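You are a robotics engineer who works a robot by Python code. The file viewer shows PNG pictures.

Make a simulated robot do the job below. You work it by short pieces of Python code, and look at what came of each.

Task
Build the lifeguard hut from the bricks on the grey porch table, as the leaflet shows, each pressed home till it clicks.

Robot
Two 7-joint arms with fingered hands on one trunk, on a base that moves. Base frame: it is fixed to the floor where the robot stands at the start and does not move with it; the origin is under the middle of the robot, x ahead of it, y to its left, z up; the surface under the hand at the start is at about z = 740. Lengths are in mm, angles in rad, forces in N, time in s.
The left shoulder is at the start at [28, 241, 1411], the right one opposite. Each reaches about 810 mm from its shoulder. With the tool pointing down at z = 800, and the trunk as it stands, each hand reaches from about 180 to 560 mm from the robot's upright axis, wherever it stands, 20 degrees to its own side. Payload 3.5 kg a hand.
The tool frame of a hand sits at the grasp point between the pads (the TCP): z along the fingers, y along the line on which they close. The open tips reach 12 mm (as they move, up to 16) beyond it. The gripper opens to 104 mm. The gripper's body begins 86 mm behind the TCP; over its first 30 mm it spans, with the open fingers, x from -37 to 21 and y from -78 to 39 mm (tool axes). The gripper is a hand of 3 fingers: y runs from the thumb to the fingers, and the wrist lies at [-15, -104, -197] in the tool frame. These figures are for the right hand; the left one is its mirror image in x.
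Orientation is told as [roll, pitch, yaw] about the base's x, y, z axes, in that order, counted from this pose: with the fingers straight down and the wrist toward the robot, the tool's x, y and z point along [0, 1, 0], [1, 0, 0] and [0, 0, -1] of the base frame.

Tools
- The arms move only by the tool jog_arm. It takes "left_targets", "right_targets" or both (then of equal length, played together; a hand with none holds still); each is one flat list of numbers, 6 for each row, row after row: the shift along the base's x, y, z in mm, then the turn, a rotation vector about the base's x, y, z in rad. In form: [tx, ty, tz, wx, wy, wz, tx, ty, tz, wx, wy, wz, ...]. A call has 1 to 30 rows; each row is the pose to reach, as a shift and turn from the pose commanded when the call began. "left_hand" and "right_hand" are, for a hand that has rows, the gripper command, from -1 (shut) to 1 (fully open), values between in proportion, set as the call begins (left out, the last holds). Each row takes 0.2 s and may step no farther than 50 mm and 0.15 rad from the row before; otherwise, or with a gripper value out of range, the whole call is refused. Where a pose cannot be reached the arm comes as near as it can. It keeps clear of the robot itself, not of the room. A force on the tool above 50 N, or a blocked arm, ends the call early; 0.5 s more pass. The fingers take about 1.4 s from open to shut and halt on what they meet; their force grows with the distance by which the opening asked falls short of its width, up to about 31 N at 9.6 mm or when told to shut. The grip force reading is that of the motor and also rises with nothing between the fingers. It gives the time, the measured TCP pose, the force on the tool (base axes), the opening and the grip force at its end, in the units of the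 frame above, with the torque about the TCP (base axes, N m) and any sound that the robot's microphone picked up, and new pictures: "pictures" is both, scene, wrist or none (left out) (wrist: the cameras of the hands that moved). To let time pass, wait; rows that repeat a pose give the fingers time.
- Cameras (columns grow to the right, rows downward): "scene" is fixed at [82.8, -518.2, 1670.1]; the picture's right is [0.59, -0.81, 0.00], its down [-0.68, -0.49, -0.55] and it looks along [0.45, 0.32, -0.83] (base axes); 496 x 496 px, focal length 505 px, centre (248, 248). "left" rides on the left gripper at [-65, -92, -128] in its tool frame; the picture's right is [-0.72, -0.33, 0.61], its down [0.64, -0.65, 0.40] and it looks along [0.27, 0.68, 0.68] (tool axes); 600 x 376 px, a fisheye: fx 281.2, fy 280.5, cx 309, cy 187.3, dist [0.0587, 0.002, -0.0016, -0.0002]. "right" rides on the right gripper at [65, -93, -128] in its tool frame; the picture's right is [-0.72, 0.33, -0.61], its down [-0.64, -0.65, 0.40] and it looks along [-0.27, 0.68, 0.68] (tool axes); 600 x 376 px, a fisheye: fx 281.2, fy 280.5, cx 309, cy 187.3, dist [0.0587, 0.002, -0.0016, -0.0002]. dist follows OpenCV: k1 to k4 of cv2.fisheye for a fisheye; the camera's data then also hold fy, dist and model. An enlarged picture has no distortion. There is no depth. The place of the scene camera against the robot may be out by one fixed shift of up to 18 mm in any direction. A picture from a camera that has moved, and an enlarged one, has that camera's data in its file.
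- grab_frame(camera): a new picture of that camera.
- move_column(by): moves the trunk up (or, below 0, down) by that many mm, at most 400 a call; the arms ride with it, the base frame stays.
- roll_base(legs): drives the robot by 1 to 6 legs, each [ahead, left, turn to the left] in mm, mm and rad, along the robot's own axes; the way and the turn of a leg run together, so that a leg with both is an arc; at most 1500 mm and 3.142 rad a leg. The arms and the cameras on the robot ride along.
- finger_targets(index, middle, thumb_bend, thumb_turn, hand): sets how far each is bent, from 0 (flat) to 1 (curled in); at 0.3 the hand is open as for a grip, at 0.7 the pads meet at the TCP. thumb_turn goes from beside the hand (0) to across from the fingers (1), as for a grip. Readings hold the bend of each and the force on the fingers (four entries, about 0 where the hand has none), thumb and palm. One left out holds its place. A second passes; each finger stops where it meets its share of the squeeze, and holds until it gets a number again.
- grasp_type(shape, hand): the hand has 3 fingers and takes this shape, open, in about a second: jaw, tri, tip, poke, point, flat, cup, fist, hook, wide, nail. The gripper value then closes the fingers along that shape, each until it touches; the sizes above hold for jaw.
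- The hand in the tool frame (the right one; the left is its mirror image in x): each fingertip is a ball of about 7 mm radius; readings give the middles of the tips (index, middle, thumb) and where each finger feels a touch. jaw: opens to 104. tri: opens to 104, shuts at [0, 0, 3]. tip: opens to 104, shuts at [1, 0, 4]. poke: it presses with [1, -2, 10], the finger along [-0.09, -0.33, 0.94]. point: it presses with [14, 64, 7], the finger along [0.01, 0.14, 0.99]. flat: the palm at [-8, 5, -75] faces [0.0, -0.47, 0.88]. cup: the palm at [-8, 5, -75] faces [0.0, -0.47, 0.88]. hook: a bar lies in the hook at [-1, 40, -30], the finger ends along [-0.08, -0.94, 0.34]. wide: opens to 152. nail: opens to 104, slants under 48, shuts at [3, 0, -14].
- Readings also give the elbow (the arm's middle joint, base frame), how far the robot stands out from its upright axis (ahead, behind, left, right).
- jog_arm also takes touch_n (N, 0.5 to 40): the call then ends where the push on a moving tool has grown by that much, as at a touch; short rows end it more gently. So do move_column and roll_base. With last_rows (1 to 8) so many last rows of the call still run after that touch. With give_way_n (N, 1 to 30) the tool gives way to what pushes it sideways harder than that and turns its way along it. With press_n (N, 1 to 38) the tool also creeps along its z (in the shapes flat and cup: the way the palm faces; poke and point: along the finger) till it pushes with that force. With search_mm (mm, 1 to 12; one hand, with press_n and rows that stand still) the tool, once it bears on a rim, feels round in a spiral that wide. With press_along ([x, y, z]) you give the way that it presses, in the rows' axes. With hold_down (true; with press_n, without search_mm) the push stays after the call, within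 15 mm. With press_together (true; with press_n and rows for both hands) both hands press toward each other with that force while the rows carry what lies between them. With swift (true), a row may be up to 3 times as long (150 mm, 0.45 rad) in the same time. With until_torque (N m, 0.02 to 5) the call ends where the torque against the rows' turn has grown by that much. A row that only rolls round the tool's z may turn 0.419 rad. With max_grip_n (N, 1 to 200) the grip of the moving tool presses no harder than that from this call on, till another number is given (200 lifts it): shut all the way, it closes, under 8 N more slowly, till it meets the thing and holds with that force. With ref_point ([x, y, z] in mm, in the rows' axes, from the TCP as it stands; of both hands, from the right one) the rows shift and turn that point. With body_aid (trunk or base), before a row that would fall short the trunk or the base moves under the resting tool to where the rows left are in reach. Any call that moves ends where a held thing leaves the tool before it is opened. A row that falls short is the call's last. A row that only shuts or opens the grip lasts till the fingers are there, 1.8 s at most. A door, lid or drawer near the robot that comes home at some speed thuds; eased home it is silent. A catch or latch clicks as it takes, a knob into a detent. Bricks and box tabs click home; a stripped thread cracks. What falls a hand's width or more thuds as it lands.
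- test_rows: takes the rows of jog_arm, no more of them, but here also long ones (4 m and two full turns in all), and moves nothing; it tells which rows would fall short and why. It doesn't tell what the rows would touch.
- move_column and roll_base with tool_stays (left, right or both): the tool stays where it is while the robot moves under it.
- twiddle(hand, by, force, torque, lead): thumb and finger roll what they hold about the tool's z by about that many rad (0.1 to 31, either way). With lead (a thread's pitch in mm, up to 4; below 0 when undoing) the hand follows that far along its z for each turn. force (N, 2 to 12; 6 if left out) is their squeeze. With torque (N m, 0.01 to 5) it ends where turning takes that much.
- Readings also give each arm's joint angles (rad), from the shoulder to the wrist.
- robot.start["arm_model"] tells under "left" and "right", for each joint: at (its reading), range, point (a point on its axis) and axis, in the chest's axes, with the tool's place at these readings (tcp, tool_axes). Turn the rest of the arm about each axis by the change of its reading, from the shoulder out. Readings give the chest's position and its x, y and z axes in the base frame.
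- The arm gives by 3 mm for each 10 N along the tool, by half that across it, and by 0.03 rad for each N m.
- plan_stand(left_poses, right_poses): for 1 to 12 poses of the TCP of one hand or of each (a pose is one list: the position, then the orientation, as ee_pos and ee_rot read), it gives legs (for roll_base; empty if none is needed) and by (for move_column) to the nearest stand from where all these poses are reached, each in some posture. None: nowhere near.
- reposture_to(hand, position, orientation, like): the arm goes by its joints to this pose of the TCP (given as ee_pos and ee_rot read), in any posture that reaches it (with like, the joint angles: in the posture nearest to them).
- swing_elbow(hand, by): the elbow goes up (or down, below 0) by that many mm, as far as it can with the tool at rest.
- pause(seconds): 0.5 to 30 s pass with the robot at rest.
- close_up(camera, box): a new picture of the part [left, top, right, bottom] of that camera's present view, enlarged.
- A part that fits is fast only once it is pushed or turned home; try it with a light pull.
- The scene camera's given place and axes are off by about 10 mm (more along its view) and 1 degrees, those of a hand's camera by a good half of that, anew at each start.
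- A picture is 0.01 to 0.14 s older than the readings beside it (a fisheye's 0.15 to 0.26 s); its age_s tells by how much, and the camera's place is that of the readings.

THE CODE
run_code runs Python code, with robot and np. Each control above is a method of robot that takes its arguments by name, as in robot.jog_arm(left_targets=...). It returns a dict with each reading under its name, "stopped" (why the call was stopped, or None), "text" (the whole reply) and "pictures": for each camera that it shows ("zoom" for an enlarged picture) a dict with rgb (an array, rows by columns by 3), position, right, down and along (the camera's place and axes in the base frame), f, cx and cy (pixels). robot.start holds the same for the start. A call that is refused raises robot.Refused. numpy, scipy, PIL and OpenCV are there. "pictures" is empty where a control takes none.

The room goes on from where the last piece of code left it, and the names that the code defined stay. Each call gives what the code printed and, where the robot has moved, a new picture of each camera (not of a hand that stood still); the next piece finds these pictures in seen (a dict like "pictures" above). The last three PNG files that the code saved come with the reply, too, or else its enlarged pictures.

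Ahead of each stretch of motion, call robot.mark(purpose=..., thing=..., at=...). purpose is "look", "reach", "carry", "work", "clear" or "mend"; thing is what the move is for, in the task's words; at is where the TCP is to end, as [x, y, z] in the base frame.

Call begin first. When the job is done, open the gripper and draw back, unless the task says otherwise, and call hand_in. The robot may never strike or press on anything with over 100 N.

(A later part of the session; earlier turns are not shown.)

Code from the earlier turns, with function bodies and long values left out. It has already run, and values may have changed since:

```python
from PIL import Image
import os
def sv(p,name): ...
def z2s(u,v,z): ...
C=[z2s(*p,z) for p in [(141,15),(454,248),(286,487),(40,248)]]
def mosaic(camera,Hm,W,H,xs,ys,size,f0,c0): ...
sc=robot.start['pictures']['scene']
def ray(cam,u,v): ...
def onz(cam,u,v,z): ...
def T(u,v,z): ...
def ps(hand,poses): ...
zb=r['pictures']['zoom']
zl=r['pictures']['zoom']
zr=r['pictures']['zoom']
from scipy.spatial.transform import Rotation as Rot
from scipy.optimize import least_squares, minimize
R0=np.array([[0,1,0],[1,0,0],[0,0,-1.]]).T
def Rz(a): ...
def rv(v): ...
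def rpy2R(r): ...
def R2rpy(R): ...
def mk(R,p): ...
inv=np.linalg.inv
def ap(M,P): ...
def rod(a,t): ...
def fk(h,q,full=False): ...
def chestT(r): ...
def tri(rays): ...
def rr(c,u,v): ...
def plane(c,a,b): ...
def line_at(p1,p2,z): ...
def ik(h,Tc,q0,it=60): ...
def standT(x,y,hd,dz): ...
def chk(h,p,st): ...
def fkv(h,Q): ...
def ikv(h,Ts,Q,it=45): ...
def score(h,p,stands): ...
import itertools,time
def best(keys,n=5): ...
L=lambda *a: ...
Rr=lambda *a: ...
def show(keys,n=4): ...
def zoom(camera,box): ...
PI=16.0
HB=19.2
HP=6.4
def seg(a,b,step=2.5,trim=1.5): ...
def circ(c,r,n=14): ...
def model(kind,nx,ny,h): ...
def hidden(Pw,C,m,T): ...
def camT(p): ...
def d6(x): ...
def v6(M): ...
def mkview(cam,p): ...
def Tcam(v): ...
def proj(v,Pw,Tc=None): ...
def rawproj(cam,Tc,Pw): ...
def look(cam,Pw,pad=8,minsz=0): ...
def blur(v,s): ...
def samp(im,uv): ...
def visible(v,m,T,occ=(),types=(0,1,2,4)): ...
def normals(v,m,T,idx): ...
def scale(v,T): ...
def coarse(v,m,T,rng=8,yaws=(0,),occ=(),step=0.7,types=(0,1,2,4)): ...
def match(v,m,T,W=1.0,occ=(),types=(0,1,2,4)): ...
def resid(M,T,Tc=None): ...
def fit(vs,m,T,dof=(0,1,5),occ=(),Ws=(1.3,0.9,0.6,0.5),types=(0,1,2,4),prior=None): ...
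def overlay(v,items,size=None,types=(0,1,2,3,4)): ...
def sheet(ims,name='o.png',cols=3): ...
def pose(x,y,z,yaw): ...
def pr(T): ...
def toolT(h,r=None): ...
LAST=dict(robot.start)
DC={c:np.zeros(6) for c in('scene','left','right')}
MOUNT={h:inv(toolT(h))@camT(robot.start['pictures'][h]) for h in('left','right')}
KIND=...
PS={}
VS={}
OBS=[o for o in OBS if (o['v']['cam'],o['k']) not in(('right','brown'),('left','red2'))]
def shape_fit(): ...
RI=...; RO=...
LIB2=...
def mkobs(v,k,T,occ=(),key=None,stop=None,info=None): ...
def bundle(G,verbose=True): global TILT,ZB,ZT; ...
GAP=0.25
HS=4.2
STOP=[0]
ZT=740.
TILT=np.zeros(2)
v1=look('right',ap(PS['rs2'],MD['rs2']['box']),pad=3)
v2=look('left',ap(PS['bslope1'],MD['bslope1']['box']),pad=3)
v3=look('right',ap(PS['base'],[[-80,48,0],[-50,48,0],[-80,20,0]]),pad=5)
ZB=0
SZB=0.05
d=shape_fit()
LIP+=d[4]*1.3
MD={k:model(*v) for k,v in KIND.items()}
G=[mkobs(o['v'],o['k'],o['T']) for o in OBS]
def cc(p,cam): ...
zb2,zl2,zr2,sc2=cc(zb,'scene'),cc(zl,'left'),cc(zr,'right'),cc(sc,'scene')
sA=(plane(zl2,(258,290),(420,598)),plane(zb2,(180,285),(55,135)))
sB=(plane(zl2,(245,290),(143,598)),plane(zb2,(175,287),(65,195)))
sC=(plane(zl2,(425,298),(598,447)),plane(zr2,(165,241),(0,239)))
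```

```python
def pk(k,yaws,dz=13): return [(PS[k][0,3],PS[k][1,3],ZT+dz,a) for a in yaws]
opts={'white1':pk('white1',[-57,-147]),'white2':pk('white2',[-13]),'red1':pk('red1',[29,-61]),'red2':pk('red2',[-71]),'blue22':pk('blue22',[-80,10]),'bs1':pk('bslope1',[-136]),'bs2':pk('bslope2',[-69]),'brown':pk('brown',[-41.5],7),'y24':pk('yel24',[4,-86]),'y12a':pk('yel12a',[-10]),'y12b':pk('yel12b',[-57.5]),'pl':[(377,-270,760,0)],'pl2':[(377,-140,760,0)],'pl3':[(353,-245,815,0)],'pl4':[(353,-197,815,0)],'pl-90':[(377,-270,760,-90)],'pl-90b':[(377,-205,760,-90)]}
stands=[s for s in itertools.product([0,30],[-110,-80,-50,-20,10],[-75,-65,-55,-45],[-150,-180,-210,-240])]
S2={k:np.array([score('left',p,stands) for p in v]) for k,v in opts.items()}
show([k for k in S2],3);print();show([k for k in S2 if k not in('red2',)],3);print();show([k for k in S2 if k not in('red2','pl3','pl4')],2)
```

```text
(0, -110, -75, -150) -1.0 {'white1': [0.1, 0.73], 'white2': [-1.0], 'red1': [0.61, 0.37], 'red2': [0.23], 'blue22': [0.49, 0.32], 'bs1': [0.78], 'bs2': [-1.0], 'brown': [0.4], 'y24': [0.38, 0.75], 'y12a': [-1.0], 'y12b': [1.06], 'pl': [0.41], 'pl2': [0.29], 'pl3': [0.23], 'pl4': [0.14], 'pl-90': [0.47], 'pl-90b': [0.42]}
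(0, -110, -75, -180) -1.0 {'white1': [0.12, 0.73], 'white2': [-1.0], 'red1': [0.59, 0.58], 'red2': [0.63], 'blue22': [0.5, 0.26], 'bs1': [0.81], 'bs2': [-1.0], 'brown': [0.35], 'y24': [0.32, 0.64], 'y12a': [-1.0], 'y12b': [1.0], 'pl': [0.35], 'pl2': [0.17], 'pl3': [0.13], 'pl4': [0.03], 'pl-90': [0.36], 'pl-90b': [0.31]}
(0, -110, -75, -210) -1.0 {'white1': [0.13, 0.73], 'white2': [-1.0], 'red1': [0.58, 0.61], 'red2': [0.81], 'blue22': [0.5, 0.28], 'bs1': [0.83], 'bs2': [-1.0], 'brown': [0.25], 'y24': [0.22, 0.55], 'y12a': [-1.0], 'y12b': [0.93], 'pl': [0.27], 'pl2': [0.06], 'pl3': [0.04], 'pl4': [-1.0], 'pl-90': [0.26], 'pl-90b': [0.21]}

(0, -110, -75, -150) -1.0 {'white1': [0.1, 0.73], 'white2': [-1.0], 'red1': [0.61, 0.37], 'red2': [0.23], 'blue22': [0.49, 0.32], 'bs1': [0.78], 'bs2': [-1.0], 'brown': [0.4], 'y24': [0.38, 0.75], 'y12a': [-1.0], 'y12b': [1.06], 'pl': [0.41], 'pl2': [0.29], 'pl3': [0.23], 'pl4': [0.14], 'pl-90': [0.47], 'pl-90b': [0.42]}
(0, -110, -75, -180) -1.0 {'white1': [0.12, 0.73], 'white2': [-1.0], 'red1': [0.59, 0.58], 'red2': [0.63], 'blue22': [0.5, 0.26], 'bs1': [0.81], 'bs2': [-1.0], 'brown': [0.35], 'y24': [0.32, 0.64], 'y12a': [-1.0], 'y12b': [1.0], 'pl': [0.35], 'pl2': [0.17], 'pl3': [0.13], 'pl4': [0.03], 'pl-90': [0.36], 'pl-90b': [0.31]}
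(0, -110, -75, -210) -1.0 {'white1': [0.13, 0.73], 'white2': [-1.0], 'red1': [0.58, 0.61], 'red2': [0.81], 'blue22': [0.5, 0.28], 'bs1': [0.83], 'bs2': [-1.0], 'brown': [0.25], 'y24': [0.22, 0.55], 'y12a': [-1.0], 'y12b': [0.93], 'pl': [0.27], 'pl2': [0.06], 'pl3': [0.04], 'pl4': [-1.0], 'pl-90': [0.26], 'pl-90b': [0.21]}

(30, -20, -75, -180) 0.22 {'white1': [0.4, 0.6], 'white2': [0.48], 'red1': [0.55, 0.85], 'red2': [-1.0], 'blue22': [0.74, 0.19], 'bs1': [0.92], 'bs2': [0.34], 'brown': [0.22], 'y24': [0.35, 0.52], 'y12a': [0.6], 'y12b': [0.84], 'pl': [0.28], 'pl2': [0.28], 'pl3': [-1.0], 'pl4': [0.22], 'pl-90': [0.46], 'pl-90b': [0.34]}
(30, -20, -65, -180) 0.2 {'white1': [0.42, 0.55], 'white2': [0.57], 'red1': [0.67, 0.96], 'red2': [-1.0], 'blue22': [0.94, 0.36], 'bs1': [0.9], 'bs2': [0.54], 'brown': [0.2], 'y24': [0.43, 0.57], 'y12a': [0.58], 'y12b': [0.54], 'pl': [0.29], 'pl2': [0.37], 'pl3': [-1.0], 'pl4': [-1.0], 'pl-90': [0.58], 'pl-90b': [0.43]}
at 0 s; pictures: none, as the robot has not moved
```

```python
LIB3=r'''
from scipy.spatial.transform import Slerp
LOG=[]
def upd(r,show=True,h=None):
    global LAST
    LAST={**LAST,**{k:v for k,v in r.items() if k!='pictures'}};STOP[0]+=1;LOG.append({k:v for k,v in r.items() if k!='pictures'});CAMT.clear()
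    if show:
        known=('clock','left_','right_','trunk travel','robot x','stands out','chest ','text','stopped','pictures')
        ex=[k if v is None else (k,v) for k,v in r.items() if not k.startswith(known)]
        s='t%.1f stop=%s'%(r.get('clock',0),r.get('stopped'))
        for a in([h] if h else('left','right')):
            if a+'_ee_pos' in r: s+=' | %s %s rpy %s F %s open %s grip %s'%(a[0],r[a+'_ee_pos'],np.round(np.degrees(r[a+'_ee_rot']),1).tolist(),r[a+'_wrist_force'],r[a+'_opening'],r[a+'_finger_force'])
        print(s,ex if ex else '')
    return r
CAMT={}
def camnow(h):
    if h not in CAMT: CAMT[h]=camT(robot.grab_frame(camera=h)['pictures'][h])
    return CAMT[h]
def tool(h): return camnow(h)@inv(MOUNT[h])
def look(cam,Pw,pad=8,minsz=0):
    Tg=camT(robot.start['pictures']['scene']) if cam=='scene' else camnow(cam)
    Pw=np.array(Pw,float)
    uv=rawproj(cam,Tg@d6(DC[cam]),Pw);W,H=(496,496) if cam=='scene' else (600,376)
    if cam!='scene':
        q=ap(inv(Tg),Pw.mean(0))
        if q[2]<0.45*np.linalg.norm(q): return None
    lo=uv.min(0)-pad;hi=uv.max(0)+pad;c=(lo+hi)/2;s=np.maximum((hi-lo)/2,minsz/2)
    lo=np.maximum(c-s,0);hi=np.minimum(c+s,[W,H])
    if (hi-lo).min()<12: return None
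    return mkview(cam,zoom(cam,[*lo,*hi]))
def tp(x,y,z,yaw): return mk(Rz(np.radians(yaw))@R0,[x,y,z])
def ptool(T): return np.round(np.r_[T[:3,3],np.degrees(R2rpy(T[:3,:3]))],2)
def up(T,dz,dx=0,dy=0): T=T.copy();T[:3,3]+=[dx,dy,dz];return T
def path(T0,wps,v=42,w=0.13,rad=35,acc=0.4):
    W=[T0]+list(wps);P=[t[:3,3] for t in W];Rv=[np.zeros(3)]
    for t in W[1:]:
        r=Rot.from_matrix(t[:3,:3]@T0[:3,:3].T).as_rotvec();Rv.append(r)
    X=np.c_[np.array(P)-P[0],np.array(Rv)];pts=[X[0]]
    for i in range(1,len(X)-1):
        la=np.linalg.norm(X[i,:3]-X[i-1,:3]);lb=np.linalg.norm(X[i+1,:3]-X[i,:3])
        a=X[i]+(X[i-1]-X[i])*min(.5,rad/max(la,1e-6));b=X[i]+(X[i+1]-X[i])*min(.5,rad/max(lb,1e-6))
        pts+=[(1-t)**2*a+2*t*(1-t)*X[i]+t*t*b for t in np.linspace(0,1,12)]
    pts=np.array(pts+[X[-1]]);d=np.diff(pts,axis=0)
    s=np.r_[0,np.cumsum(np.maximum(np.linalg.norm(d[:,:3],axis=1)/v,np.linalg.norm(d[:,3:],axis=1)/w)+1e-9)];L=s[-1]
    for n in range(1,200):
        k=np.arange(n);sp=np.minimum(1,np.minimum((k+1)*acc,(n-k)*acc*0.8))
        if sp.sum()>=L: break
    u=np.cumsum(sp)/sp.sum()*L
    return np.array([np.interp(u,s,pts[:,j]) for j in range(6)]).T
def gv(op): return float(np.clip(op/52-1,-1,1))
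def test(h,wps,T0=None,**kw):
    rows=path(tool(h) if T0 is None else T0,wps,**kw)
    if len(rows)>30: rows=rows[np.linspace(0,len(rows)-1,30).round().astype(int)]
    return robot.test_rows(**{h+'_targets':rows.ravel().tolist()})['text']
def jog(h,rows,op=None,show=True,**kw):
    a={h+'_targets':np.array(rows,float).ravel().tolist()}
    if op is not None: a[h+'_hand']=gv(op)
    return upd(robot.jog_arm(**a,**kw),show,h)
def go(h,wps,op=None,v=42,w=0.13,rad=35,**kw):
    rows=path(tool(h),wps,v,w,rad)
    assert len(rows)<=30,len(rows)
    r=jog(h,rows,op,**kw);e=tool(h);print('   at',ptool(e),'miss',np.round(np.r_[e[:3,3]-wps[-1][:3,3],np.degrees(Rot.from_matrix(e[:3,:3]@wps[-1][:3,:3].T).as_rotvec())],2))
    return r
def mark(p,t,at): robot.mark(purpose=p,thing=t,at=[round(float(a),1) for a in (at[:3,3] if np.ndim(at)==2 else at)])
def drive(x,y,hd,**kw):
    x0,y0,h0=LAST['robot x, y, heading'];th=np.radians(hd)-h0;d=Rz(-h0)[:2,:2]@[x-x0,y-y0]
    if abs(th)>1e-3: d=np.linalg.solve(np.array([[np.sin(th),np.cos(th)-1],[1-np.cos(th),np.sin(th)]])/th,d)
    r=upd(robot.roll_base(legs=[[float(d[0]),float(d[1]),float(th)]],**kw));print(r['robot x, y, heading'],r['stands out']);return r
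def fingermask(v,h,grow=0):
    pass
def survey(h,keys,rng=3,add=True,mininl=0.7,occ=()):
    ims=[]
    for k in keys:
        v=look(h,ap(PS[k],MD[k]['box']),pad=8,minsz=50)
        if v is None or len(visible(v,MD[k],PS[k],occ))<30: continue
        rd=KIND[k][0]=='round'
        s,T1=coarse(v,MD[k],PS[k],rng,occ=occ,step=0.5 if rng<=3 else 0.8)
        T2,info,_=fit([v],MD[k],T1,dof=(0,1) if rd else (0,1,2,5),occ=occ)
        ok=info['inl']>=mininl
        print(' ',h,k,(pr(T2)-pr(PS[k]))[[0,1,2,5]],info['inl'],'' if ok else 'DROP',end=';')
        if ok and add: G.append(mkobs(v,k,T2,occ))
        ims.append(overlay(v,[(MD[k],T2)],300))
    print();return ims
'''
open('lib3.py','w').write(LIB3);exec(LIB3)
# mounts: the camera's given place against the arm model
for h in('left','right'):
    Mf=inv(chestT(robot.start)@fk(h,robot.start[h+'_joint angles']))@camT(robot.start['pictures'][h]);print(h,Mf[:3,3],v6(inv(MOUNT[h])@Mf)*[1,1,1,1000,1000,1000])
mark('reach','white 2x4 brick',[344,-37,867])
r=upd(robot.move_column(by=-190));print(r['text'])
```

```text
left [ -64.16  -95.08 -130.47] [ 0.11  0.19 -1.98  1.28  1.77 -1.18]
right [  65.06  -93.45 -129.05] [-0.63  0.22 -0.68 -1.3   0.6   0.63]
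t2.9 stop=None | l [342.9, -34.6, 867.0] rpy [-0.1, 0.0, 0.1] F [0.3, 0.5, 0.2] open 103.7 grip 0.0 | r [292.5, -361.4, 803.9] rpy [-0.1, 0.0, 0.2] F [0.3, -0.9, -0.7] open 103.8 grip 0.0 
clock: 2.9
left_ee_pos: [342.9, -34.6, 867.0]
left_ee_rot: [-0.002, 0.0, 0.001]
left_wrist_force: [0.3, 0.5, 0.2]
left_ft_torque: [-0.02, 0.02, -0.02]
left_opening: 103.7
left_finger_force: 0.0
left_shape: jaw
left_bend: [0.3, 0.3, 0.3, 0.97]
left_finger forces: [0.1, 0.0, 0.0, 0.1, 0.0, 0.0]
left_fingertips: [[-5.7, 57.6, 2.8], [10.7, 58.9, 4.5], [-0.3, -58.7, 2.0]]
left_joint angles: [0.368, -0.023, -1.089, 2.04, -0.372, -1.852, 0.948]
left_elbow: [151.0, 209.8, 933.8]
right_ee_pos: [292.5, -361.4, 803.9]
right_ee_rot: [-0.001, 0.0, 0.003]
right_wrist_force: [0.3, -0.9, -0.7]
right_ft_torque: [-0.05, 0.0, 0.01]
right_opening: 103.8
right_finger_force: 0.0
right_shape: jaw
right_bend: [0.3, 0.3, 0.3, 0.97]
right_finger forces: [0.1, 0.1, 0.1, 0.0, 0.1, 0.0]
right_fingertips: [[6.4, 57.8, 2.9], [-10.8, 59.4, 3.8], [0.6, -58.4, 1.9]]
right_joint angles: [-0.656, 0.641, 0.274, 2.311, 0.461, -0.925, 0.307]
right_elbow: [-84.5, -426.9, 1030.9]
trunk travel left (down, up): [-315.0, 439.0]
robot x, y, heading: [2.6, 0.3, 0.003]
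stands out: [421.0, 240.0, 302.0, 498.0]
chest position: [41.4, 1.0, 1222.1]
chest axes: [[0.9934, 0.0, -0.1148], [0.0, 1.0, 0.0], [0.1148, 0.0, 0.9934]]
at 3 s; pictures: scene, right, left
```

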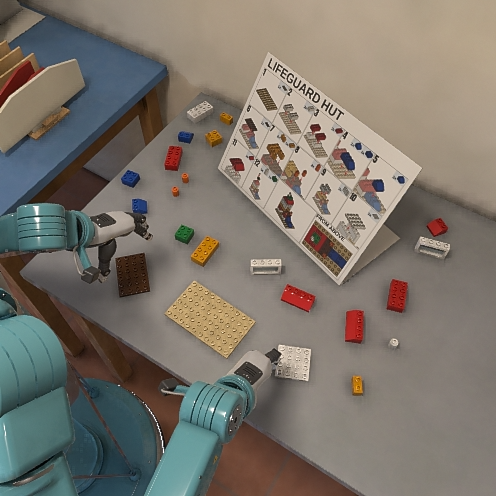

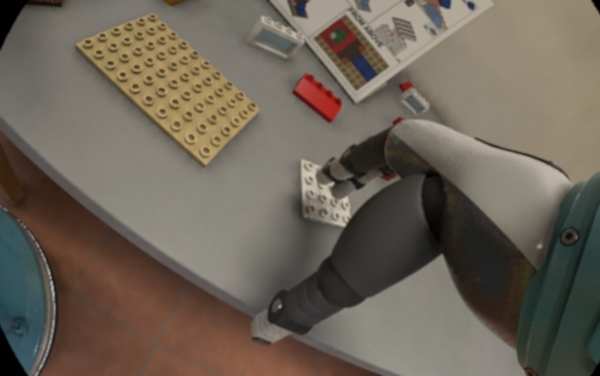

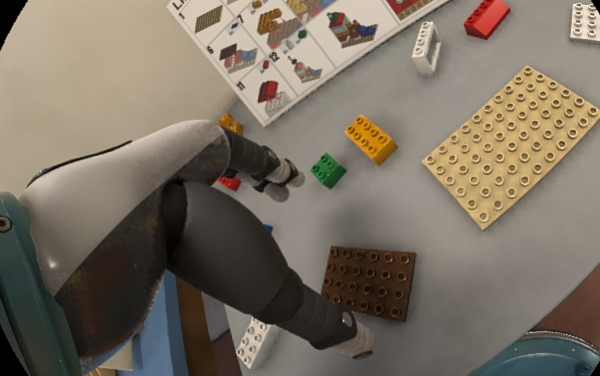

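```python
for h in('left','right'):
    print(h,ptool(tool(h)),ptool(toolT(h)),ptool(chestT(LAST)@fk(h,LAST[h+'_joint angles'])))
_=survey('left',['base','brown','yel24','green','win1','rs1'],rng=4)
_=survey('right',['base','win1','rs1'],rng=4)
_=survey('scene',['base','blue22'],rng=2)
_=bundle(G)
print(pr(PS['base']),pr(PS['white1']))
w=PS['white1']
for yaw in(33,-57): print(yaw,test('left',[tp(w[0,3],w[1,3],800,yaw),tp(w[0,3],w[1,3],760,yaw)]))
```

```text
left [345.11 -36.79 866.22  -0.2    0.05   0.13] [342.9  -34.6  867.    -0.11   0.     0.06] [344.58 -34.96 866.95   0.01   0.03   0.12]
right [ 293.5  -360.26  805.05   -0.12    0.01    0.17] [ 292.5  -361.4   803.9    -0.06    0.      0.17] [ 294.13 -360.24  804.22   -0.08   -0.04    0.11]
  left base [ 0.46  0.03 -1.42  0.09] 0.95 ;  left brown [ 0.33  0.11 -2.12  0.05] 0.94 ;  left yel24 [ 0.54  0.11 -2.33  0.05] 1.0 ;  left green [ 0.61  0.19 -2.5   0.01] 0.95 ;  left win1 [ 0.39  0.27 -1.83  0.08] 0.91 ;  left rs1 [ 0.68  0.   -1.94 -0.03] 0.95 ;
  right base [-1.6   1.11  0.78  0.15] 0.79 ;  right win1 [-1.76  1.35  0.67  0.23] 0.92 ;  right rs1 [-0.25  1.38 -0.01  0.05] 0.99 ;
  scene base [-0.08 -0.01  0.14  0.02] 0.93 ;  scene blue22 [ 0.76  1.07 -1.47 -0.05] 0.95 ;
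scene [ -9.61   5.64 -15.39 -10.31   4.76  -0.7 ] +- [3.3  2.96 2.66 1.35 2.99 4.36]
left [ 1.23 -3.07  5.61 -3.05 -6.22  5.81] +- [2.69 2.79 2.69 3.35 2.48 3.65]
right [-0.48  1.08 -4.81 -4.88  1.01 -0.38] +- [2.7  2.75 2.69 3.38 2.47 3.65]
ZT 740.47+-2.53 ZB 0.04+-0.04 tilt [ 1.13 -0.37] cost 63.5 n 52
[ 376.8  -204.46  740.49   -0.06    0.02   89.63] [366.46 145.21 740.3   -0.05  -0.04  33.15]
33 every row is in reach
left fingertips at the last pose, as now bent (base frame): [[418.0, 172.0, 757.0], [410.0, 187.0, 756.0], [317.0, 114.0, 758.0]]
-57 every row is in reach
left fingertips at the last pose, as now bent (base frame): [[393.0, 94.0, 757.0], [407.0, 102.0, 756.0], [334.0, 196.0, 758.0]]
at 3 s; pictures: scene, 125_zoom.png, 126_zoom.png, 127_zoom.png
```

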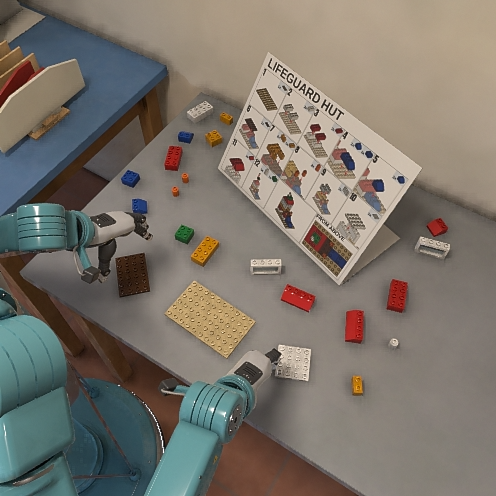

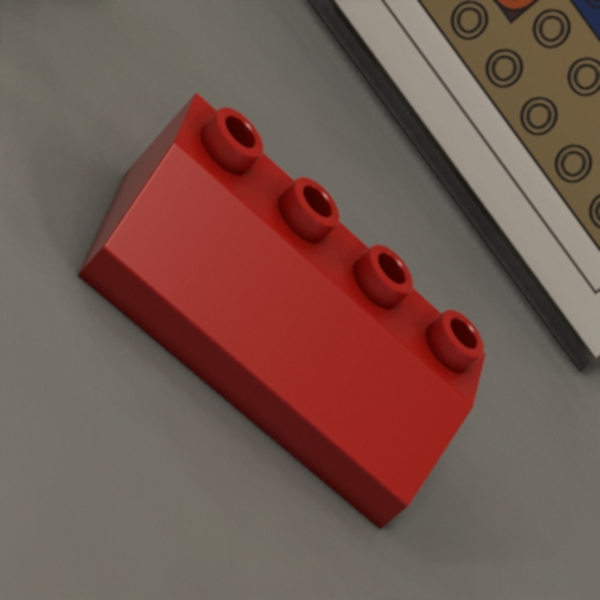

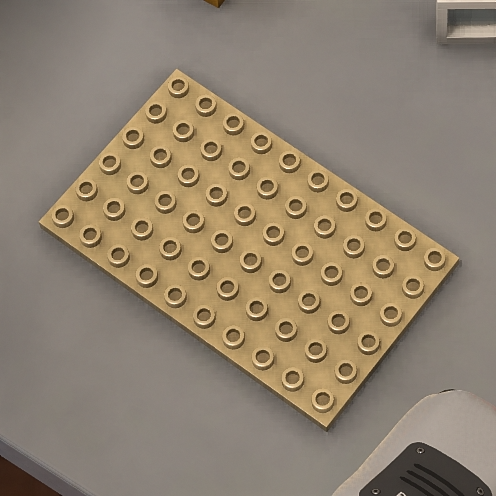

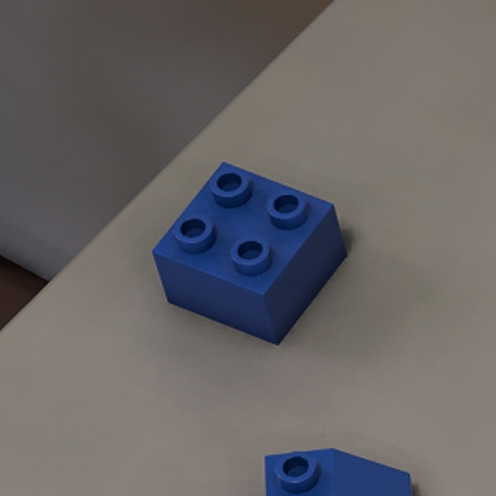

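```python
LIB4=r'''
def fuse(h,r,Tc):
    Ts=[Tc@inv(MOUNT[h]),toolT(h,r),chestT(r)@fk(h,r[h+'_joint angles'])];w=np.array([.38,.38,.24])
    return mk(Rot.from_matrix([t[:3,:3] for t in Ts]).mean(w).as_matrix(),w@np.array([t[:3,3] for t in Ts]))
def tool(h):
    if h not in CAMT: CAMT[h]=fuse(h,LAST,camT(robot.grab_frame(camera=h)['pictures'][h]))
    return CAMT[h]
def camnow(h): return tool(h)@MOUNT[h]
def mkview(cam,p):
    im=np.sqrt(p['rgb'].astype(np.float32)+8)*16
    return dict(cam=cam,rgb=p['rgb'],im=im,f=p['f'],cx=p['cx'],cy=p['cy'],Tg=camT(p) if cam=='scene' else camnow(cam),cache={})
def quiet(): Image.fromarray(np.zeros((8,8,3),np.uint8)).save('o.png')
def standT(x,y,hd,dz): return mk(Rz(np.radians(hd)),[x,y,0])@mk(rv([0,0.021-0.0005*dz,0]),[6-0.175*dz,0,1410+dz])
# model: base frame x = i axis (toward the stairs), y = j axis; (i,j) of the part's middle, level, yaw
H1=HP;H2=H1+HB;H3=H2+HB;H4=H3+HP;H5=H4+HB;H6=H5+2*HB;H7=H6+HP;H8=H7+HB;H9=H8+HB
def slot(i,j,z,yaw=0): return pose((i-4.5)*PI,(j-2.5)*PI,z,yaw)
SL=dict(white1=slot(4.5,2.5,H1),white2=slot(.5,2.5,H1),red1=slot(4.5,2.5,H2),red2=slot(.5,2.5,H2),blue22=slot(6.5,2.5,H1),bslope1=slot(8.5,2.5,H1),bslope2=slot(6.5,2.5,H2),brown=slot(2.5,2.5,H3),yel24=slot(.5,2.5,H4),yel12a=slot(2.5,1,H4),yel12b=slot(2.5,4,H4),or1=slot(5,1,H4),or2=slot(5,4,H4),win1=slot(1.5,1,H5),win2=slot(1.5,4,H5),wplate=slot(1.5,2.5,H6),rs1=slot(.5,2.5,H7,180),rs2=slot(2.5,2.5,H7),green=slot(1.5,2.5,H8),wround=slot(1,2,H9))
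'''
open('lib4.py','w').write(LIB4)
oldM={h:MOUNT[h].copy() for h in MOUNT}
exec(LIB4)
MOUNT['left'][:3,3]=[-64.7,-92.6,-128.4];MOUNT['right'][:3,3]=[64.8,-92.8,-128.4]
for o in G:
    if o['cam']!='scene': o['Tg']=fuse(o['cam'],robot.start if o['stop']==0 else LAST,o['Tg'])@MOUNT[o['cam']]
CAMT.clear()
LIB2=LIB2.replace('[.3,.3,.3,.001,.001,.001]','[.6,.6,.6,.001,.001,.001]');exec(LIB2)
_=bundle(G)
w=PS['white1'];t=PS['base']@SL['white1'];print(pr(t))
for y0,y1 in((-57,0),(33,-90),(-147,-90)):
    print(y0,y1,test('left',[tp(w[0,3],w[1,3],800,y0),tp(w[0,3],w[1,3],760,y0)]).split('\n')[0])
    rows=np.r_[path(tool('left'),[tp(w[0,3],w[1,3],780,y0)],v=200,w=.6),path(tool('left'),[tp(t[0,3],t[1,3],765,y1)])[-1:]]
    print('   ',robot.test_rows(left_targets=rows.ravel().tolist())['text'])
quiet()
```

```text
scene [ -9.56   5.7  -15.31 -10.32   4.71  -0.58] +- [3.36 3.05 2.67 1.68 3.11 4.4 ]
left [ 1.05 -2.92  5.19 -2.79 -6.08  5.55] +- [2.71 2.8  2.7  3.44 2.64 3.72]
right [-0.34  0.89 -5.05 -5.14  1.14 -0.28] +- [2.72 2.77 2.71 3.47 2.62 3.72]
ZT 740.36+-2.55 ZB 0.04+-0.04 tilt [ 1.14 -0.14] cost 49.1 n 52
[ 376.79 -204.45  746.78   -0.07    0.01   89.62]
-57 0 every row is in reach
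    left hand would fall short: row 5 (row 5: the arm would meet the robot's body; short by 23.0 mm and 0.07 rad; no clear posture reaches the last pose from here; it does with the base -71.0 mm ahead and -71.0 to the left; it does with the tool turned by [-0.262, 0.0, 0.0] rad about the base axes; with body_aid the robot looks for a place from which the rows are in reach)
left fingertips at the last pose, as now bent (base frame): [[436.0, -211.0, 761.0], [437.0, -194.0, 760.0], [319.0, -205.0, 762.0]]
33 -90 every row is in reach
    every row is in reach
left fingertips at the last pose, as now bent (base frame): [[372.0, -263.0, 761.0], [389.0, -264.0, 760.0], [378.0, -146.0, 762.0]]
-147 -90 every row is in reach
    every row is in reach
left fingertips at the last pose, as now bent (base frame): [[372.0, -263.0, 761.0], [389.0, -264.0, 760.0], [378.0, -146.0, 762.0]]
at 3 s; pictures: scene, o.png
```

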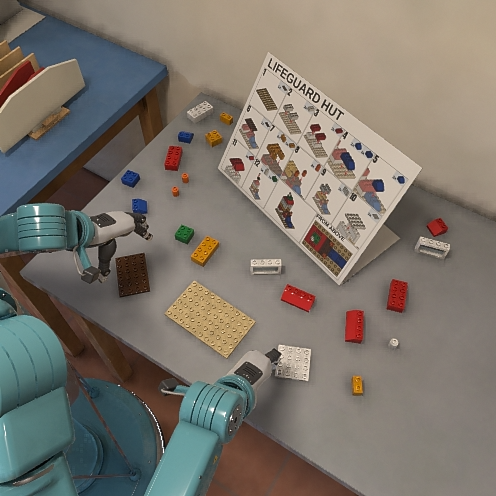

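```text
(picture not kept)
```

```python
w=PS['white1'];g=tp(w[0,3],w[1,3],800,33.15)
mark('reach','white 2x4 brick',up(g,-42))
go('left',[up(g,25,-4,-25),g],op=54)
print(LAST['left_fingertips'],LAST['chest position'])
ims=survey('left',['white1','brown','bslope1','blue22','green','yel24','base'],rng=8)
_=bundle(G)
sheet(ims,cols=4)
```

```text
t4.9 stop=None | l [368.6, 143.0, 800.5] rpy [0.3, 0.1, 32.7] F [-0.6, 0.3, -0.1] open 53.3 grip 0.1 [("left joints allow a turn about the tool's z of", [5.236, -0.524])]
   at [367.93 143.1  801.09   0.21   0.19  32.73] miss [ 1.47 -2.1   1.09  0.07  0.27 -0.42]
[[-5.6, 34.2, 4.2], [11.2, 34.1, 4.8], [-0.3, -34.2, 2.4]] [40.8, -0.4, 1222.1]
  left white1 [ 1.03  3.76  0.08 -2.55] 0.33 DROP;  left brown [-0.2  -0.46 -0.67 -0.01] 0.75 ;  left bslope1 [-0.01 -0.75 -0.77 -0.18] 0.98 ;  left blue22 [ 0.06 -0.94 -0.5  -0.12] 0.99 ;  left green [ 0.63 -1.18 -1.66 -0.34] 0.92 ;
scene [ -9.54   5.72 -15.33 -10.32   4.71  -0.53] +- [2.18 2.62 2.48 1.38 2.63 3.82]
left [ 0.97 -2.9   5.18 -2.99 -5.94  5.41] +- [2.01 1.56 2.03 2.91 2.2  3.24]
right [-0.34  0.88 -5.18 -5.2   0.95 -0.35] +- [1.86 2.03 2.17 3.03 2.23 3.23]
ZT 740.33+-2.54 ZB 0.05+-0.04 tilt [ 1.19 -0.03] cost 59.6 n 56
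at 5 s; pictures: scene, left, o.png
```

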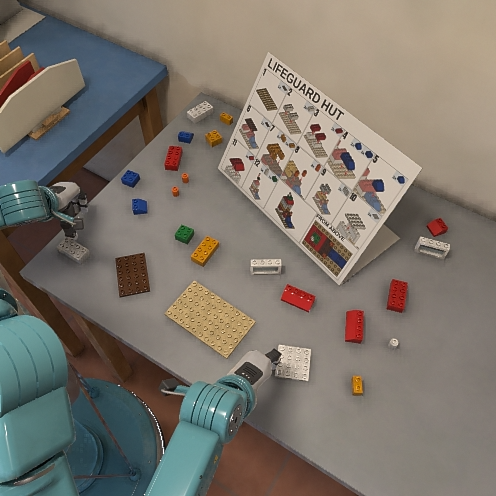

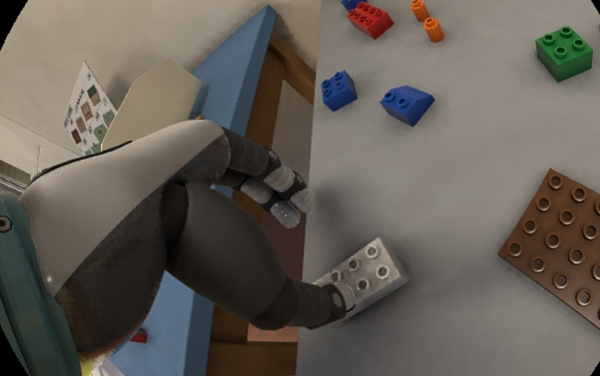

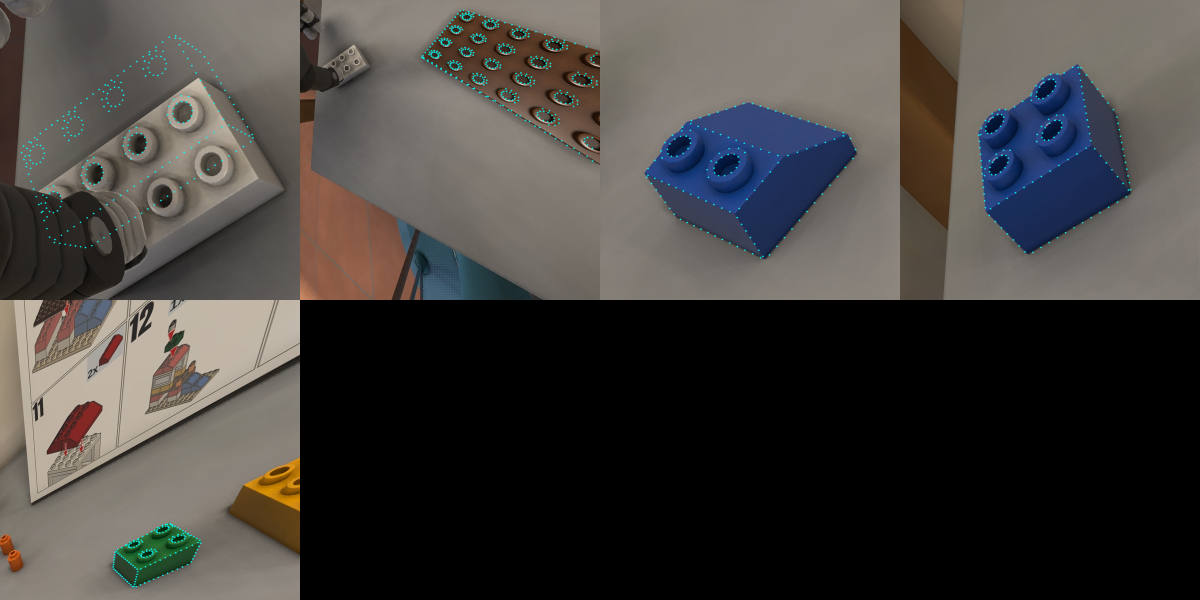

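```python
print(sorted(os.listdir('pics'))[:12],[f for f in sorted(os.listdir('pics')) if 'zoom' not in f])
Tg1=[o['Tg'] for o in G if o['cam']=='left' and o['stop']==1][0]
print(rawproj('left',Tg1@d6(DC['left']),ap(PS['white1'],MD['white1']['box'])))
print(LAST['text'])
v=look('scene',ap(PS['white1'],MD['white1']['box']),pad=20,minsz=80)
sheet([overlay(v,[(MD['white1'],PS['white1'])]),overlay(VS['white1'],[(MD['white1'],PS['white1'])])])
```

```text
['000_left.json', '000_left.png', '000_right.json', '000_right.png', '000_scene.json', '000_scene.png', '001_left.json', '001_left.png', '001_right.json', '001_right.png', '001_scene.json', '001_scene.png'] ['000_left.json', '000_left.png', '000_right.json', '000_right.png', '000_scene.json', '000_scene.png', '001_left.json', '001_left.png', '001_right.json', '001_right.png', '001_scene.json', '001_scene.png', '058_left.json', '058_left.png', '058_right.json', '058_right.png', '058_scene.json', '058_scene.png', '114_left.json', '114_left.png', '114_right.json', '114_right.png', '114_scene.json', '114_scene.png', '115_left.json', '115_left.png', '116_right.json', '116_right.png', '130_left.json', '130_left.png', '130_right.json', '130_right.png', '130_scene.json', '130_scene.png', '131_left.json', '131_left.png', '138_left.json', '138_left.png', '138_right.json', '138_right.png', '138_scene.json', '138_scene.png', '140_left.json', '140_left.png', '146_left.json', '146_left.png', '146_right.json', '146_right.png', '146_scene.json', '146_scene.png']
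[[282.56 324.78]
 [268.16 323.59]
 [261.3  367.71]
 [246.42 368.34]
 [267.41 311.54]
 [253.28 309.6 ]
 [247.71 352.65]
 [233.18 352.37]]
clock: 4.9
left_ee_pos: [368.6, 143.0, 800.5]
left_ee_rot: [0.006, 0.002, 0.57]
left_wrist_force: [-0.6, 0.3, -0.1]
left_ft_torque: [0.03, 0.02, 0.02]
left_opening: 53.3
left_finger_force: 0.1
left_shape: jaw
left_bend: [0.5, 0.49, 0.5, 1.0]
left_finger forces: [0.0, 0.0, 0.0, 0.0, 0.0, 0.0]
left_fingertips: [[-5.6, 34.2, 4.2], [11.2, 34.1, 4.8], [-0.3, -34.2, 2.4]]
left_joint angles: [0.157, 0.271, -0.771, 2.112, -0.417, -1.794, 1.243]
left_elbow: [92.3, 301.6, 923.0]
right_ee_pos: [293.0, -362.5, 803.2]
right_ee_rot: [-0.001, 0.0, 0.003]
right_wrist_force: [0.2, 0.9, -0.7]
right_ft_torque: [0.01, 0.01, -0.02]
right_opening: 103.8
right_finger_force: 0.1
right_shape: jaw
right_bend: [0.3, 0.3, 0.3, 0.97]
right_finger forces: [0.0, 0.0, 0.1, 0.0, 0.0, 0.0]
right_fingertips: [[6.4, 57.8, 2.9], [-10.8, 59.4, 3.8], [0.6, -58.4, 1.9]]
right_joint angles: [-0.656, 0.641, 0.272, 2.309, 0.461, -0.925, 0.307]
right_elbow: [-84.5, -426.9, 1030.9]
left joints allow a turn about the tool's z of: [5.236, -0.524]
trunk travel left (down, up): [-315.0, 439.0]
robot x, y, heading: [2.6, 0.3, 0.003]
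stands out: [424.0, 240.0, 370.0, 498.0]
chest position: [40.8, -0.4, 1222.1]
chest axes: [[0.9933, 0.0, -0.1154], [0.0, 1.0, 0.0], [0.1154, 0.0, 0.9933]]
at 5 s; pictures: o.png
```

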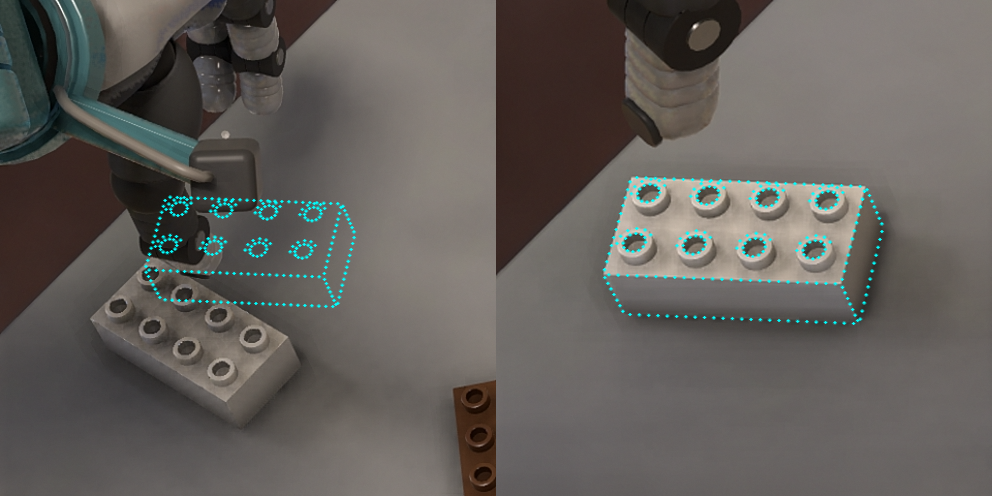

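```python
Tc=Tcam(v);cv_={**v,'position':Tc[:3,3],'right':Tc[:3,0],'down':Tc[:3,1],'along':Tc[:3,2]}
Pp=np.array([onz(cv_,*p,ZT+HB+HS) for p in[(119,307),(222,370),(253,337)]]);print(Pp,np.linalg.norm(Pp[1]-Pp[0]))
d=Pp[1]-Pp[0];c=(Pp[0]+Pp[2])/2;T0=pose(c[0],c[1],ZT,np.degrees(np.arctan2(d[1],d[0]))+90)
T1,info,_=fit([v],MD['white1'],T0);print(pr(T1),info)
v2=look('left',ap(T1,MD['white1']['box']),pad=20)
sheet([overlay(v,[(MD['white1'],T1)]),overlay(v2,[(MD['white1'],T1)])])
_=survey('scene',[k for k in PS if k!='white1'],rng=2,add=False)
```

```text
[[318.41 155.44 763.73]
 [321.17 107.43 763.73]
 [336.97 108.61 763.73]] 48.09020582729691
[327.87 132.7  740.33   0.     0.     3.29] {'n': 237, 'nvis': 240, 'inl': 0.92, 'med': 0.068}
  scene base [-0.13 -0.06  0.33  0.  ] 0.92 ;  scene white2 [-1.82 -1.68  2.18 -0.01] 0.96 ;  scene red1 [ 0.14  0.11 -0.21  0.  ] 0.98 ;  scene red2 [-1.07 -0.17  1.69  0.02] 0.96 ;  scene blue22 [ 0.85  1.22 -1.66 -0.03] 0.94 ;  scene bslope1 [ 0.33  0.42 -0.64  0.01] 0.98 ;  scene bslope2 [ 1.07  0.98 -1.49 -0.23] 0.95 ;  scene brown [ 0.01  0.03 -0.02  0.02] 0.97 ;  scene yel24 [ 0.36  0.28 -0.78  0.02] 0.97 ;  scene yel12a [-0.07 -0.1   0.08  0.07] 0.93 ;  scene yel12b [ 0.78 -0.01 -2.    0.01] 0.95 ;  scene or1 [0.05 0.03 0.   0.  ] 0.95 ;  scene or2 [-0.01  0.01  0.    0.  ] 0.95 ;  scene win1 [-1.31 -0.77  2.54  0.  ] 0.94 ;  scene win2 [ 0.07  0.07 -0.09 -0.01] 0.93 ;  scene wplate [-0.53 -0.28  1.46  0.  ] 0.95 ;  scene rs1 [-0.29 -0.25  0.55 -0.06] 0.87 ;  scene rs2 [-0.66 -0.16  1.34  0.  ] 0.92 ;  scene green [ 1.27  1.37 -2.63 -0.02] 0.96 ;  scene wround [ 0.03 -0.05  0.    0.  ] 1.0 ;  scene yel22 [ 1.14  0.98 -1.53 -0.03] 0.96 ;  scene rs22 [ 2.11  0.09 -2.5   0.08] 0.96 ;
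at 5 s; pictures: o.png
```

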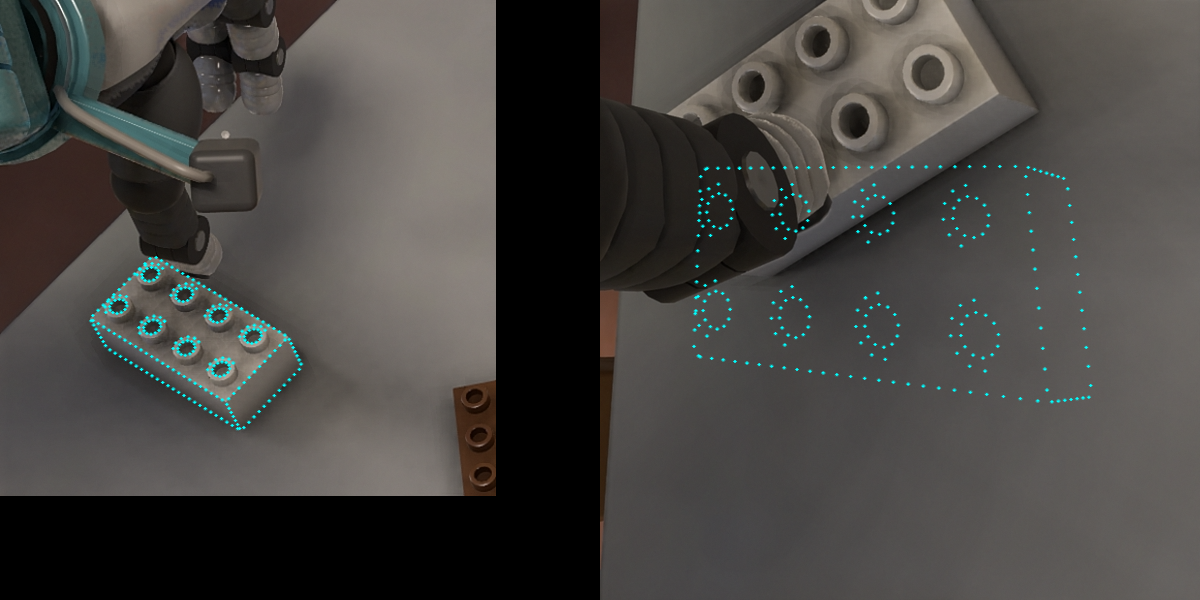

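```python
r=upd(robot.pause(seconds=0.5),h='left')
v=look('scene',ap(T1,MD['white1']['box']),pad=20,minsz=80)
s,T2=coarse(v,MD['white1'],T1,12,(-9,-6,-3,0,3,6,9));T2,info,_=fit([v],MD['white1'],T2);print(pr(T2),info)
v2=look('left',ap(T2,MD['white1']['box']),pad=20)
sheet([overlay(v,[(MD['white1'],T2)],400),overlay(v2,[(MD['white1'],T2)],400)])
```

```text
t5.5 stop=None | l [368.5, 142.9, 800.4] rpy [0.3, 0.1, 32.7] F [0.4, -0.1, 0.5] open 53.3 grip 0.0 
[316.56 129.85 740.33   0.     0.    -8.56] {'n': 221, 'nvis': 237, 'inl': 0.48, 'med': 0.241}
at 6 s; pictures: scene, o.png
```

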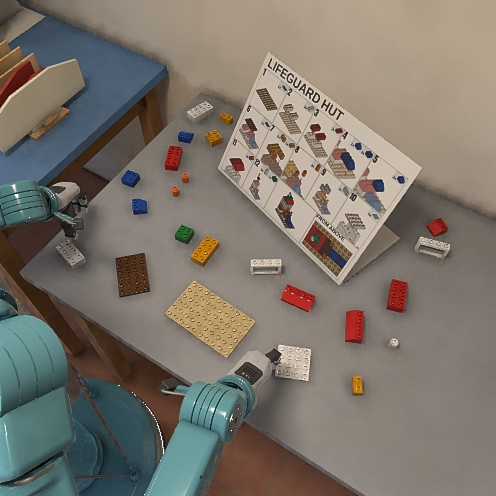

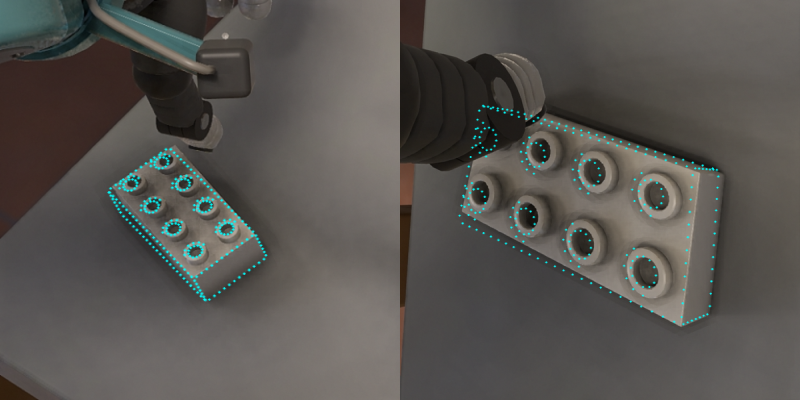

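```python
s,T3=coarse(v,MD['white1'],T2,4,np.arange(-8,3,1.),step=0.5);T3,info,_=fit([v],MD['white1'],T3);print(pr(T3),info)
T4,info,_=fit([v2],MD['white1'],T3,dof=(0,1,2,5));print(pr(T4),info)
for o in G:
    if o['k']=='white1': o['k']='white1_old'
PS['white1_old']=PS['white1'];PS['white1']=T3
G+= [mkobs(v,'white1',T3),mkobs(v2,'white1',T4)];_=bundle(G)
def grasp(k,dyaw,h,zc,off=0.0,T=None):
    """tool pose: closing line at dyaw from the part's x axis, TCP zc over its underside, part's middle at tool x = off"""
    T=PS[k] if T is None else T
    g=T@mk(Rz(np.radians(dyaw))@R0,[0,0,zc]);return g@mk(np.eye(3),[-off,0,0])
g=grasp('white1',0,'left',16.5,1.5);print(ptool(g))
print(test('left',[up(g,30),g]))
quiet()
```

```text
[317.65 129.58 740.33   0.     0.   -11.24] {'n': 237, 'nvis': 237, 'inl': 0.92, 'med': 0.069}
[317.43 128.93 739.81   0.     0.   -11.28] {'n': 217, 'nvis': 239, 'inl': 0.87, 'med': 0.044}
scene [ -9.5    5.76 -15.19 -10.37   4.68  -0.39] +- [2.1  2.61 2.47 1.37 2.6  3.79]
left [ 0.78 -2.99  5.21 -3.02 -5.9   5.22] +- [1.96 1.45 2.   2.88 2.19 3.21]
right [-0.27  0.82 -5.01 -5.38  1.03 -0.18] +- [1.8  1.99 2.13 3.02 2.21 3.19]
ZT 740.24+-2.54 ZB 0.04+-0.04 tilt [ 0.99 -0.05] cost 58.3 n 58
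[317.4  128.15 756.64   0.01  -0.06 -11.26]
every row is in reach
left fingertips at the last pose, as now bent (base frame): [[349.0, 117.0, 751.0], [353.0, 134.0, 751.0], [284.0, 136.0, 752.0]]
at 6 s; pictures: scene, o.png
```

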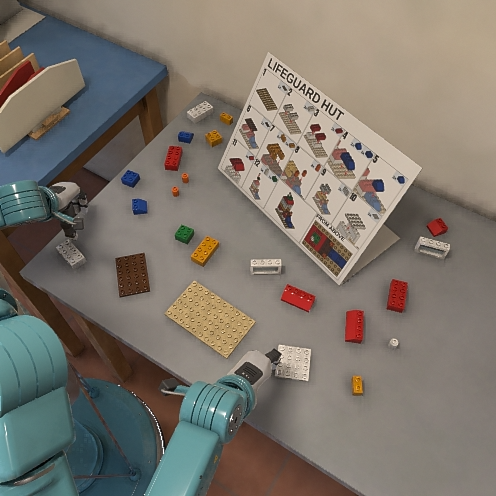

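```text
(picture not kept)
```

```python
mark('reach','white 2x4 brick',g)
go('left',[up(g,32),g],rad=18,v=30)
def inhand(h,k,Tguess,dof=(0,1,2,3,4,5),rng=3,yaws=(-3,0,3),occ=(),prior=None):
    v=look(h,ap(Tguess,MD[k]['box']),pad=10,minsz=60)
    s,T1=coarse(v,MD[k],Tguess,rng,yaws,occ=occ,step=0.5)
    T2,info,_=fit([v],MD[k],T1,dof=(0,1,2,5) if KIND[k][0]!='round' else (0,1,2),occ=occ)
    if len(dof)>4: T2,info,_=fit([v],MD[k],T2,dof=dof,occ=occ,Ws=(0.9,0.6,0.5),prior=prior)
    return T2,info,v
FL=mk(R0,[0,0,0])
def rel(h,T): return pr(FL@inv(tool(h))@T)   # part in the hand: x toward the fingers, y = tool x, z up
T2,info,v=inhand('left','white1',PS['white1'],dof=(0,1,2,5));print(pr(T2),info,'in hand',rel('left',T2))
sheet([overlay(v,[(MD['white1'],T2)])])
```

```text
t7.8 stop=None | l [317.9, 129.1, 754.3] rpy [0.2, -0.3, -10.7] F [0.0, 0.0, 0.8] open 53.3 grip 0.1 [("left joints allow a turn about the tool's z of", [5.061, -1.396])]
   at [317.23 128.81 754.78   0.02  -0.26 -10.79] miss [-0.17  0.67 -1.86 -0.03 -0.2   0.47]
[316.6  129.33 739.2    0.01  -0.06 -11.23] {'n': 174, 'nvis': 231, 'inl': 0.75, 'med': 0.034} in hand [ -0.79   0.39 -15.57  -0.01   0.2   -0.43]
at 8 s; pictures: scene, left, o.png
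```

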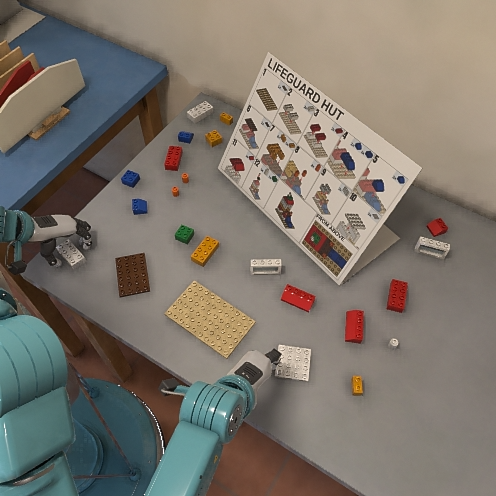

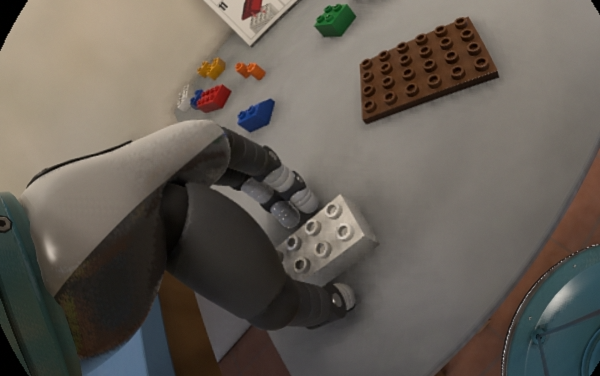

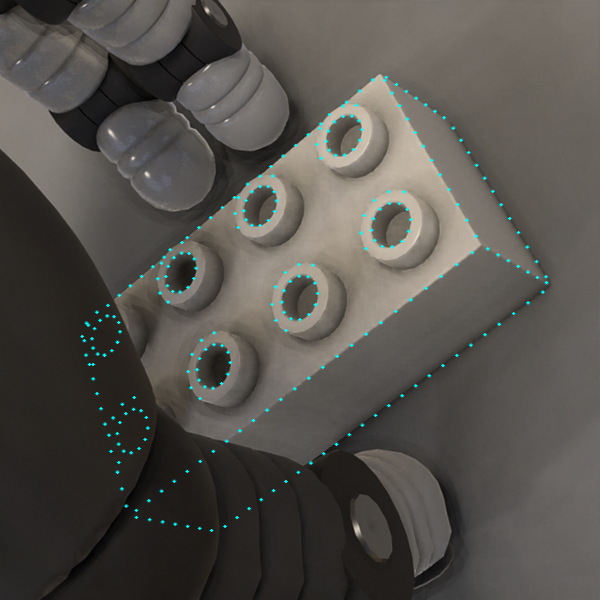

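```python
G.append(mkobs(v,'white1',T2))
r=jog('left',[[0]*6],op=0)
print(r['left_fingertips'],r['left_finger forces'],[ (k,v) for k,v in r.items() if 'touch' in k])
T2,info,v=inhand('left','white1',T2);print(pr(T2),info,'in hand',rel('left',T2))
sheet([overlay(v,[(MD['white1'],T2)])])
```

```text
t9.7 stop=None | l [317.4, 128.9, 754.8] rpy [0.2, -0.3, -10.7] F [0.4, -0.1, 0.3] open 23.0 grip 30.9 [("left joints allow a turn about the tool's z of", [5.061, -1.396])]
[[-0.4, 18.0, 2.7], [12.1, 18.2, 3.0], [0.7, -21.7, 3.0]] [19.6, 9.1, 0.0, 0.0, 28.4, 0.0] [('left_touch', [[-1.9, 14.4, 3.3], [10.9, 13.4, 2.9], [-0.1, -18.1, 3.3]])]
[315.15 130.15 740.51   0.4   -0.04 -10.47] {'n': 165, 'nvis': 231, 'inl': 0.68, 'med': 0.025} in hand [ -1.87   1.22 -14.76   0.38   0.22   0.3 ]
at 10 s; pictures: scene, left, o.png
```

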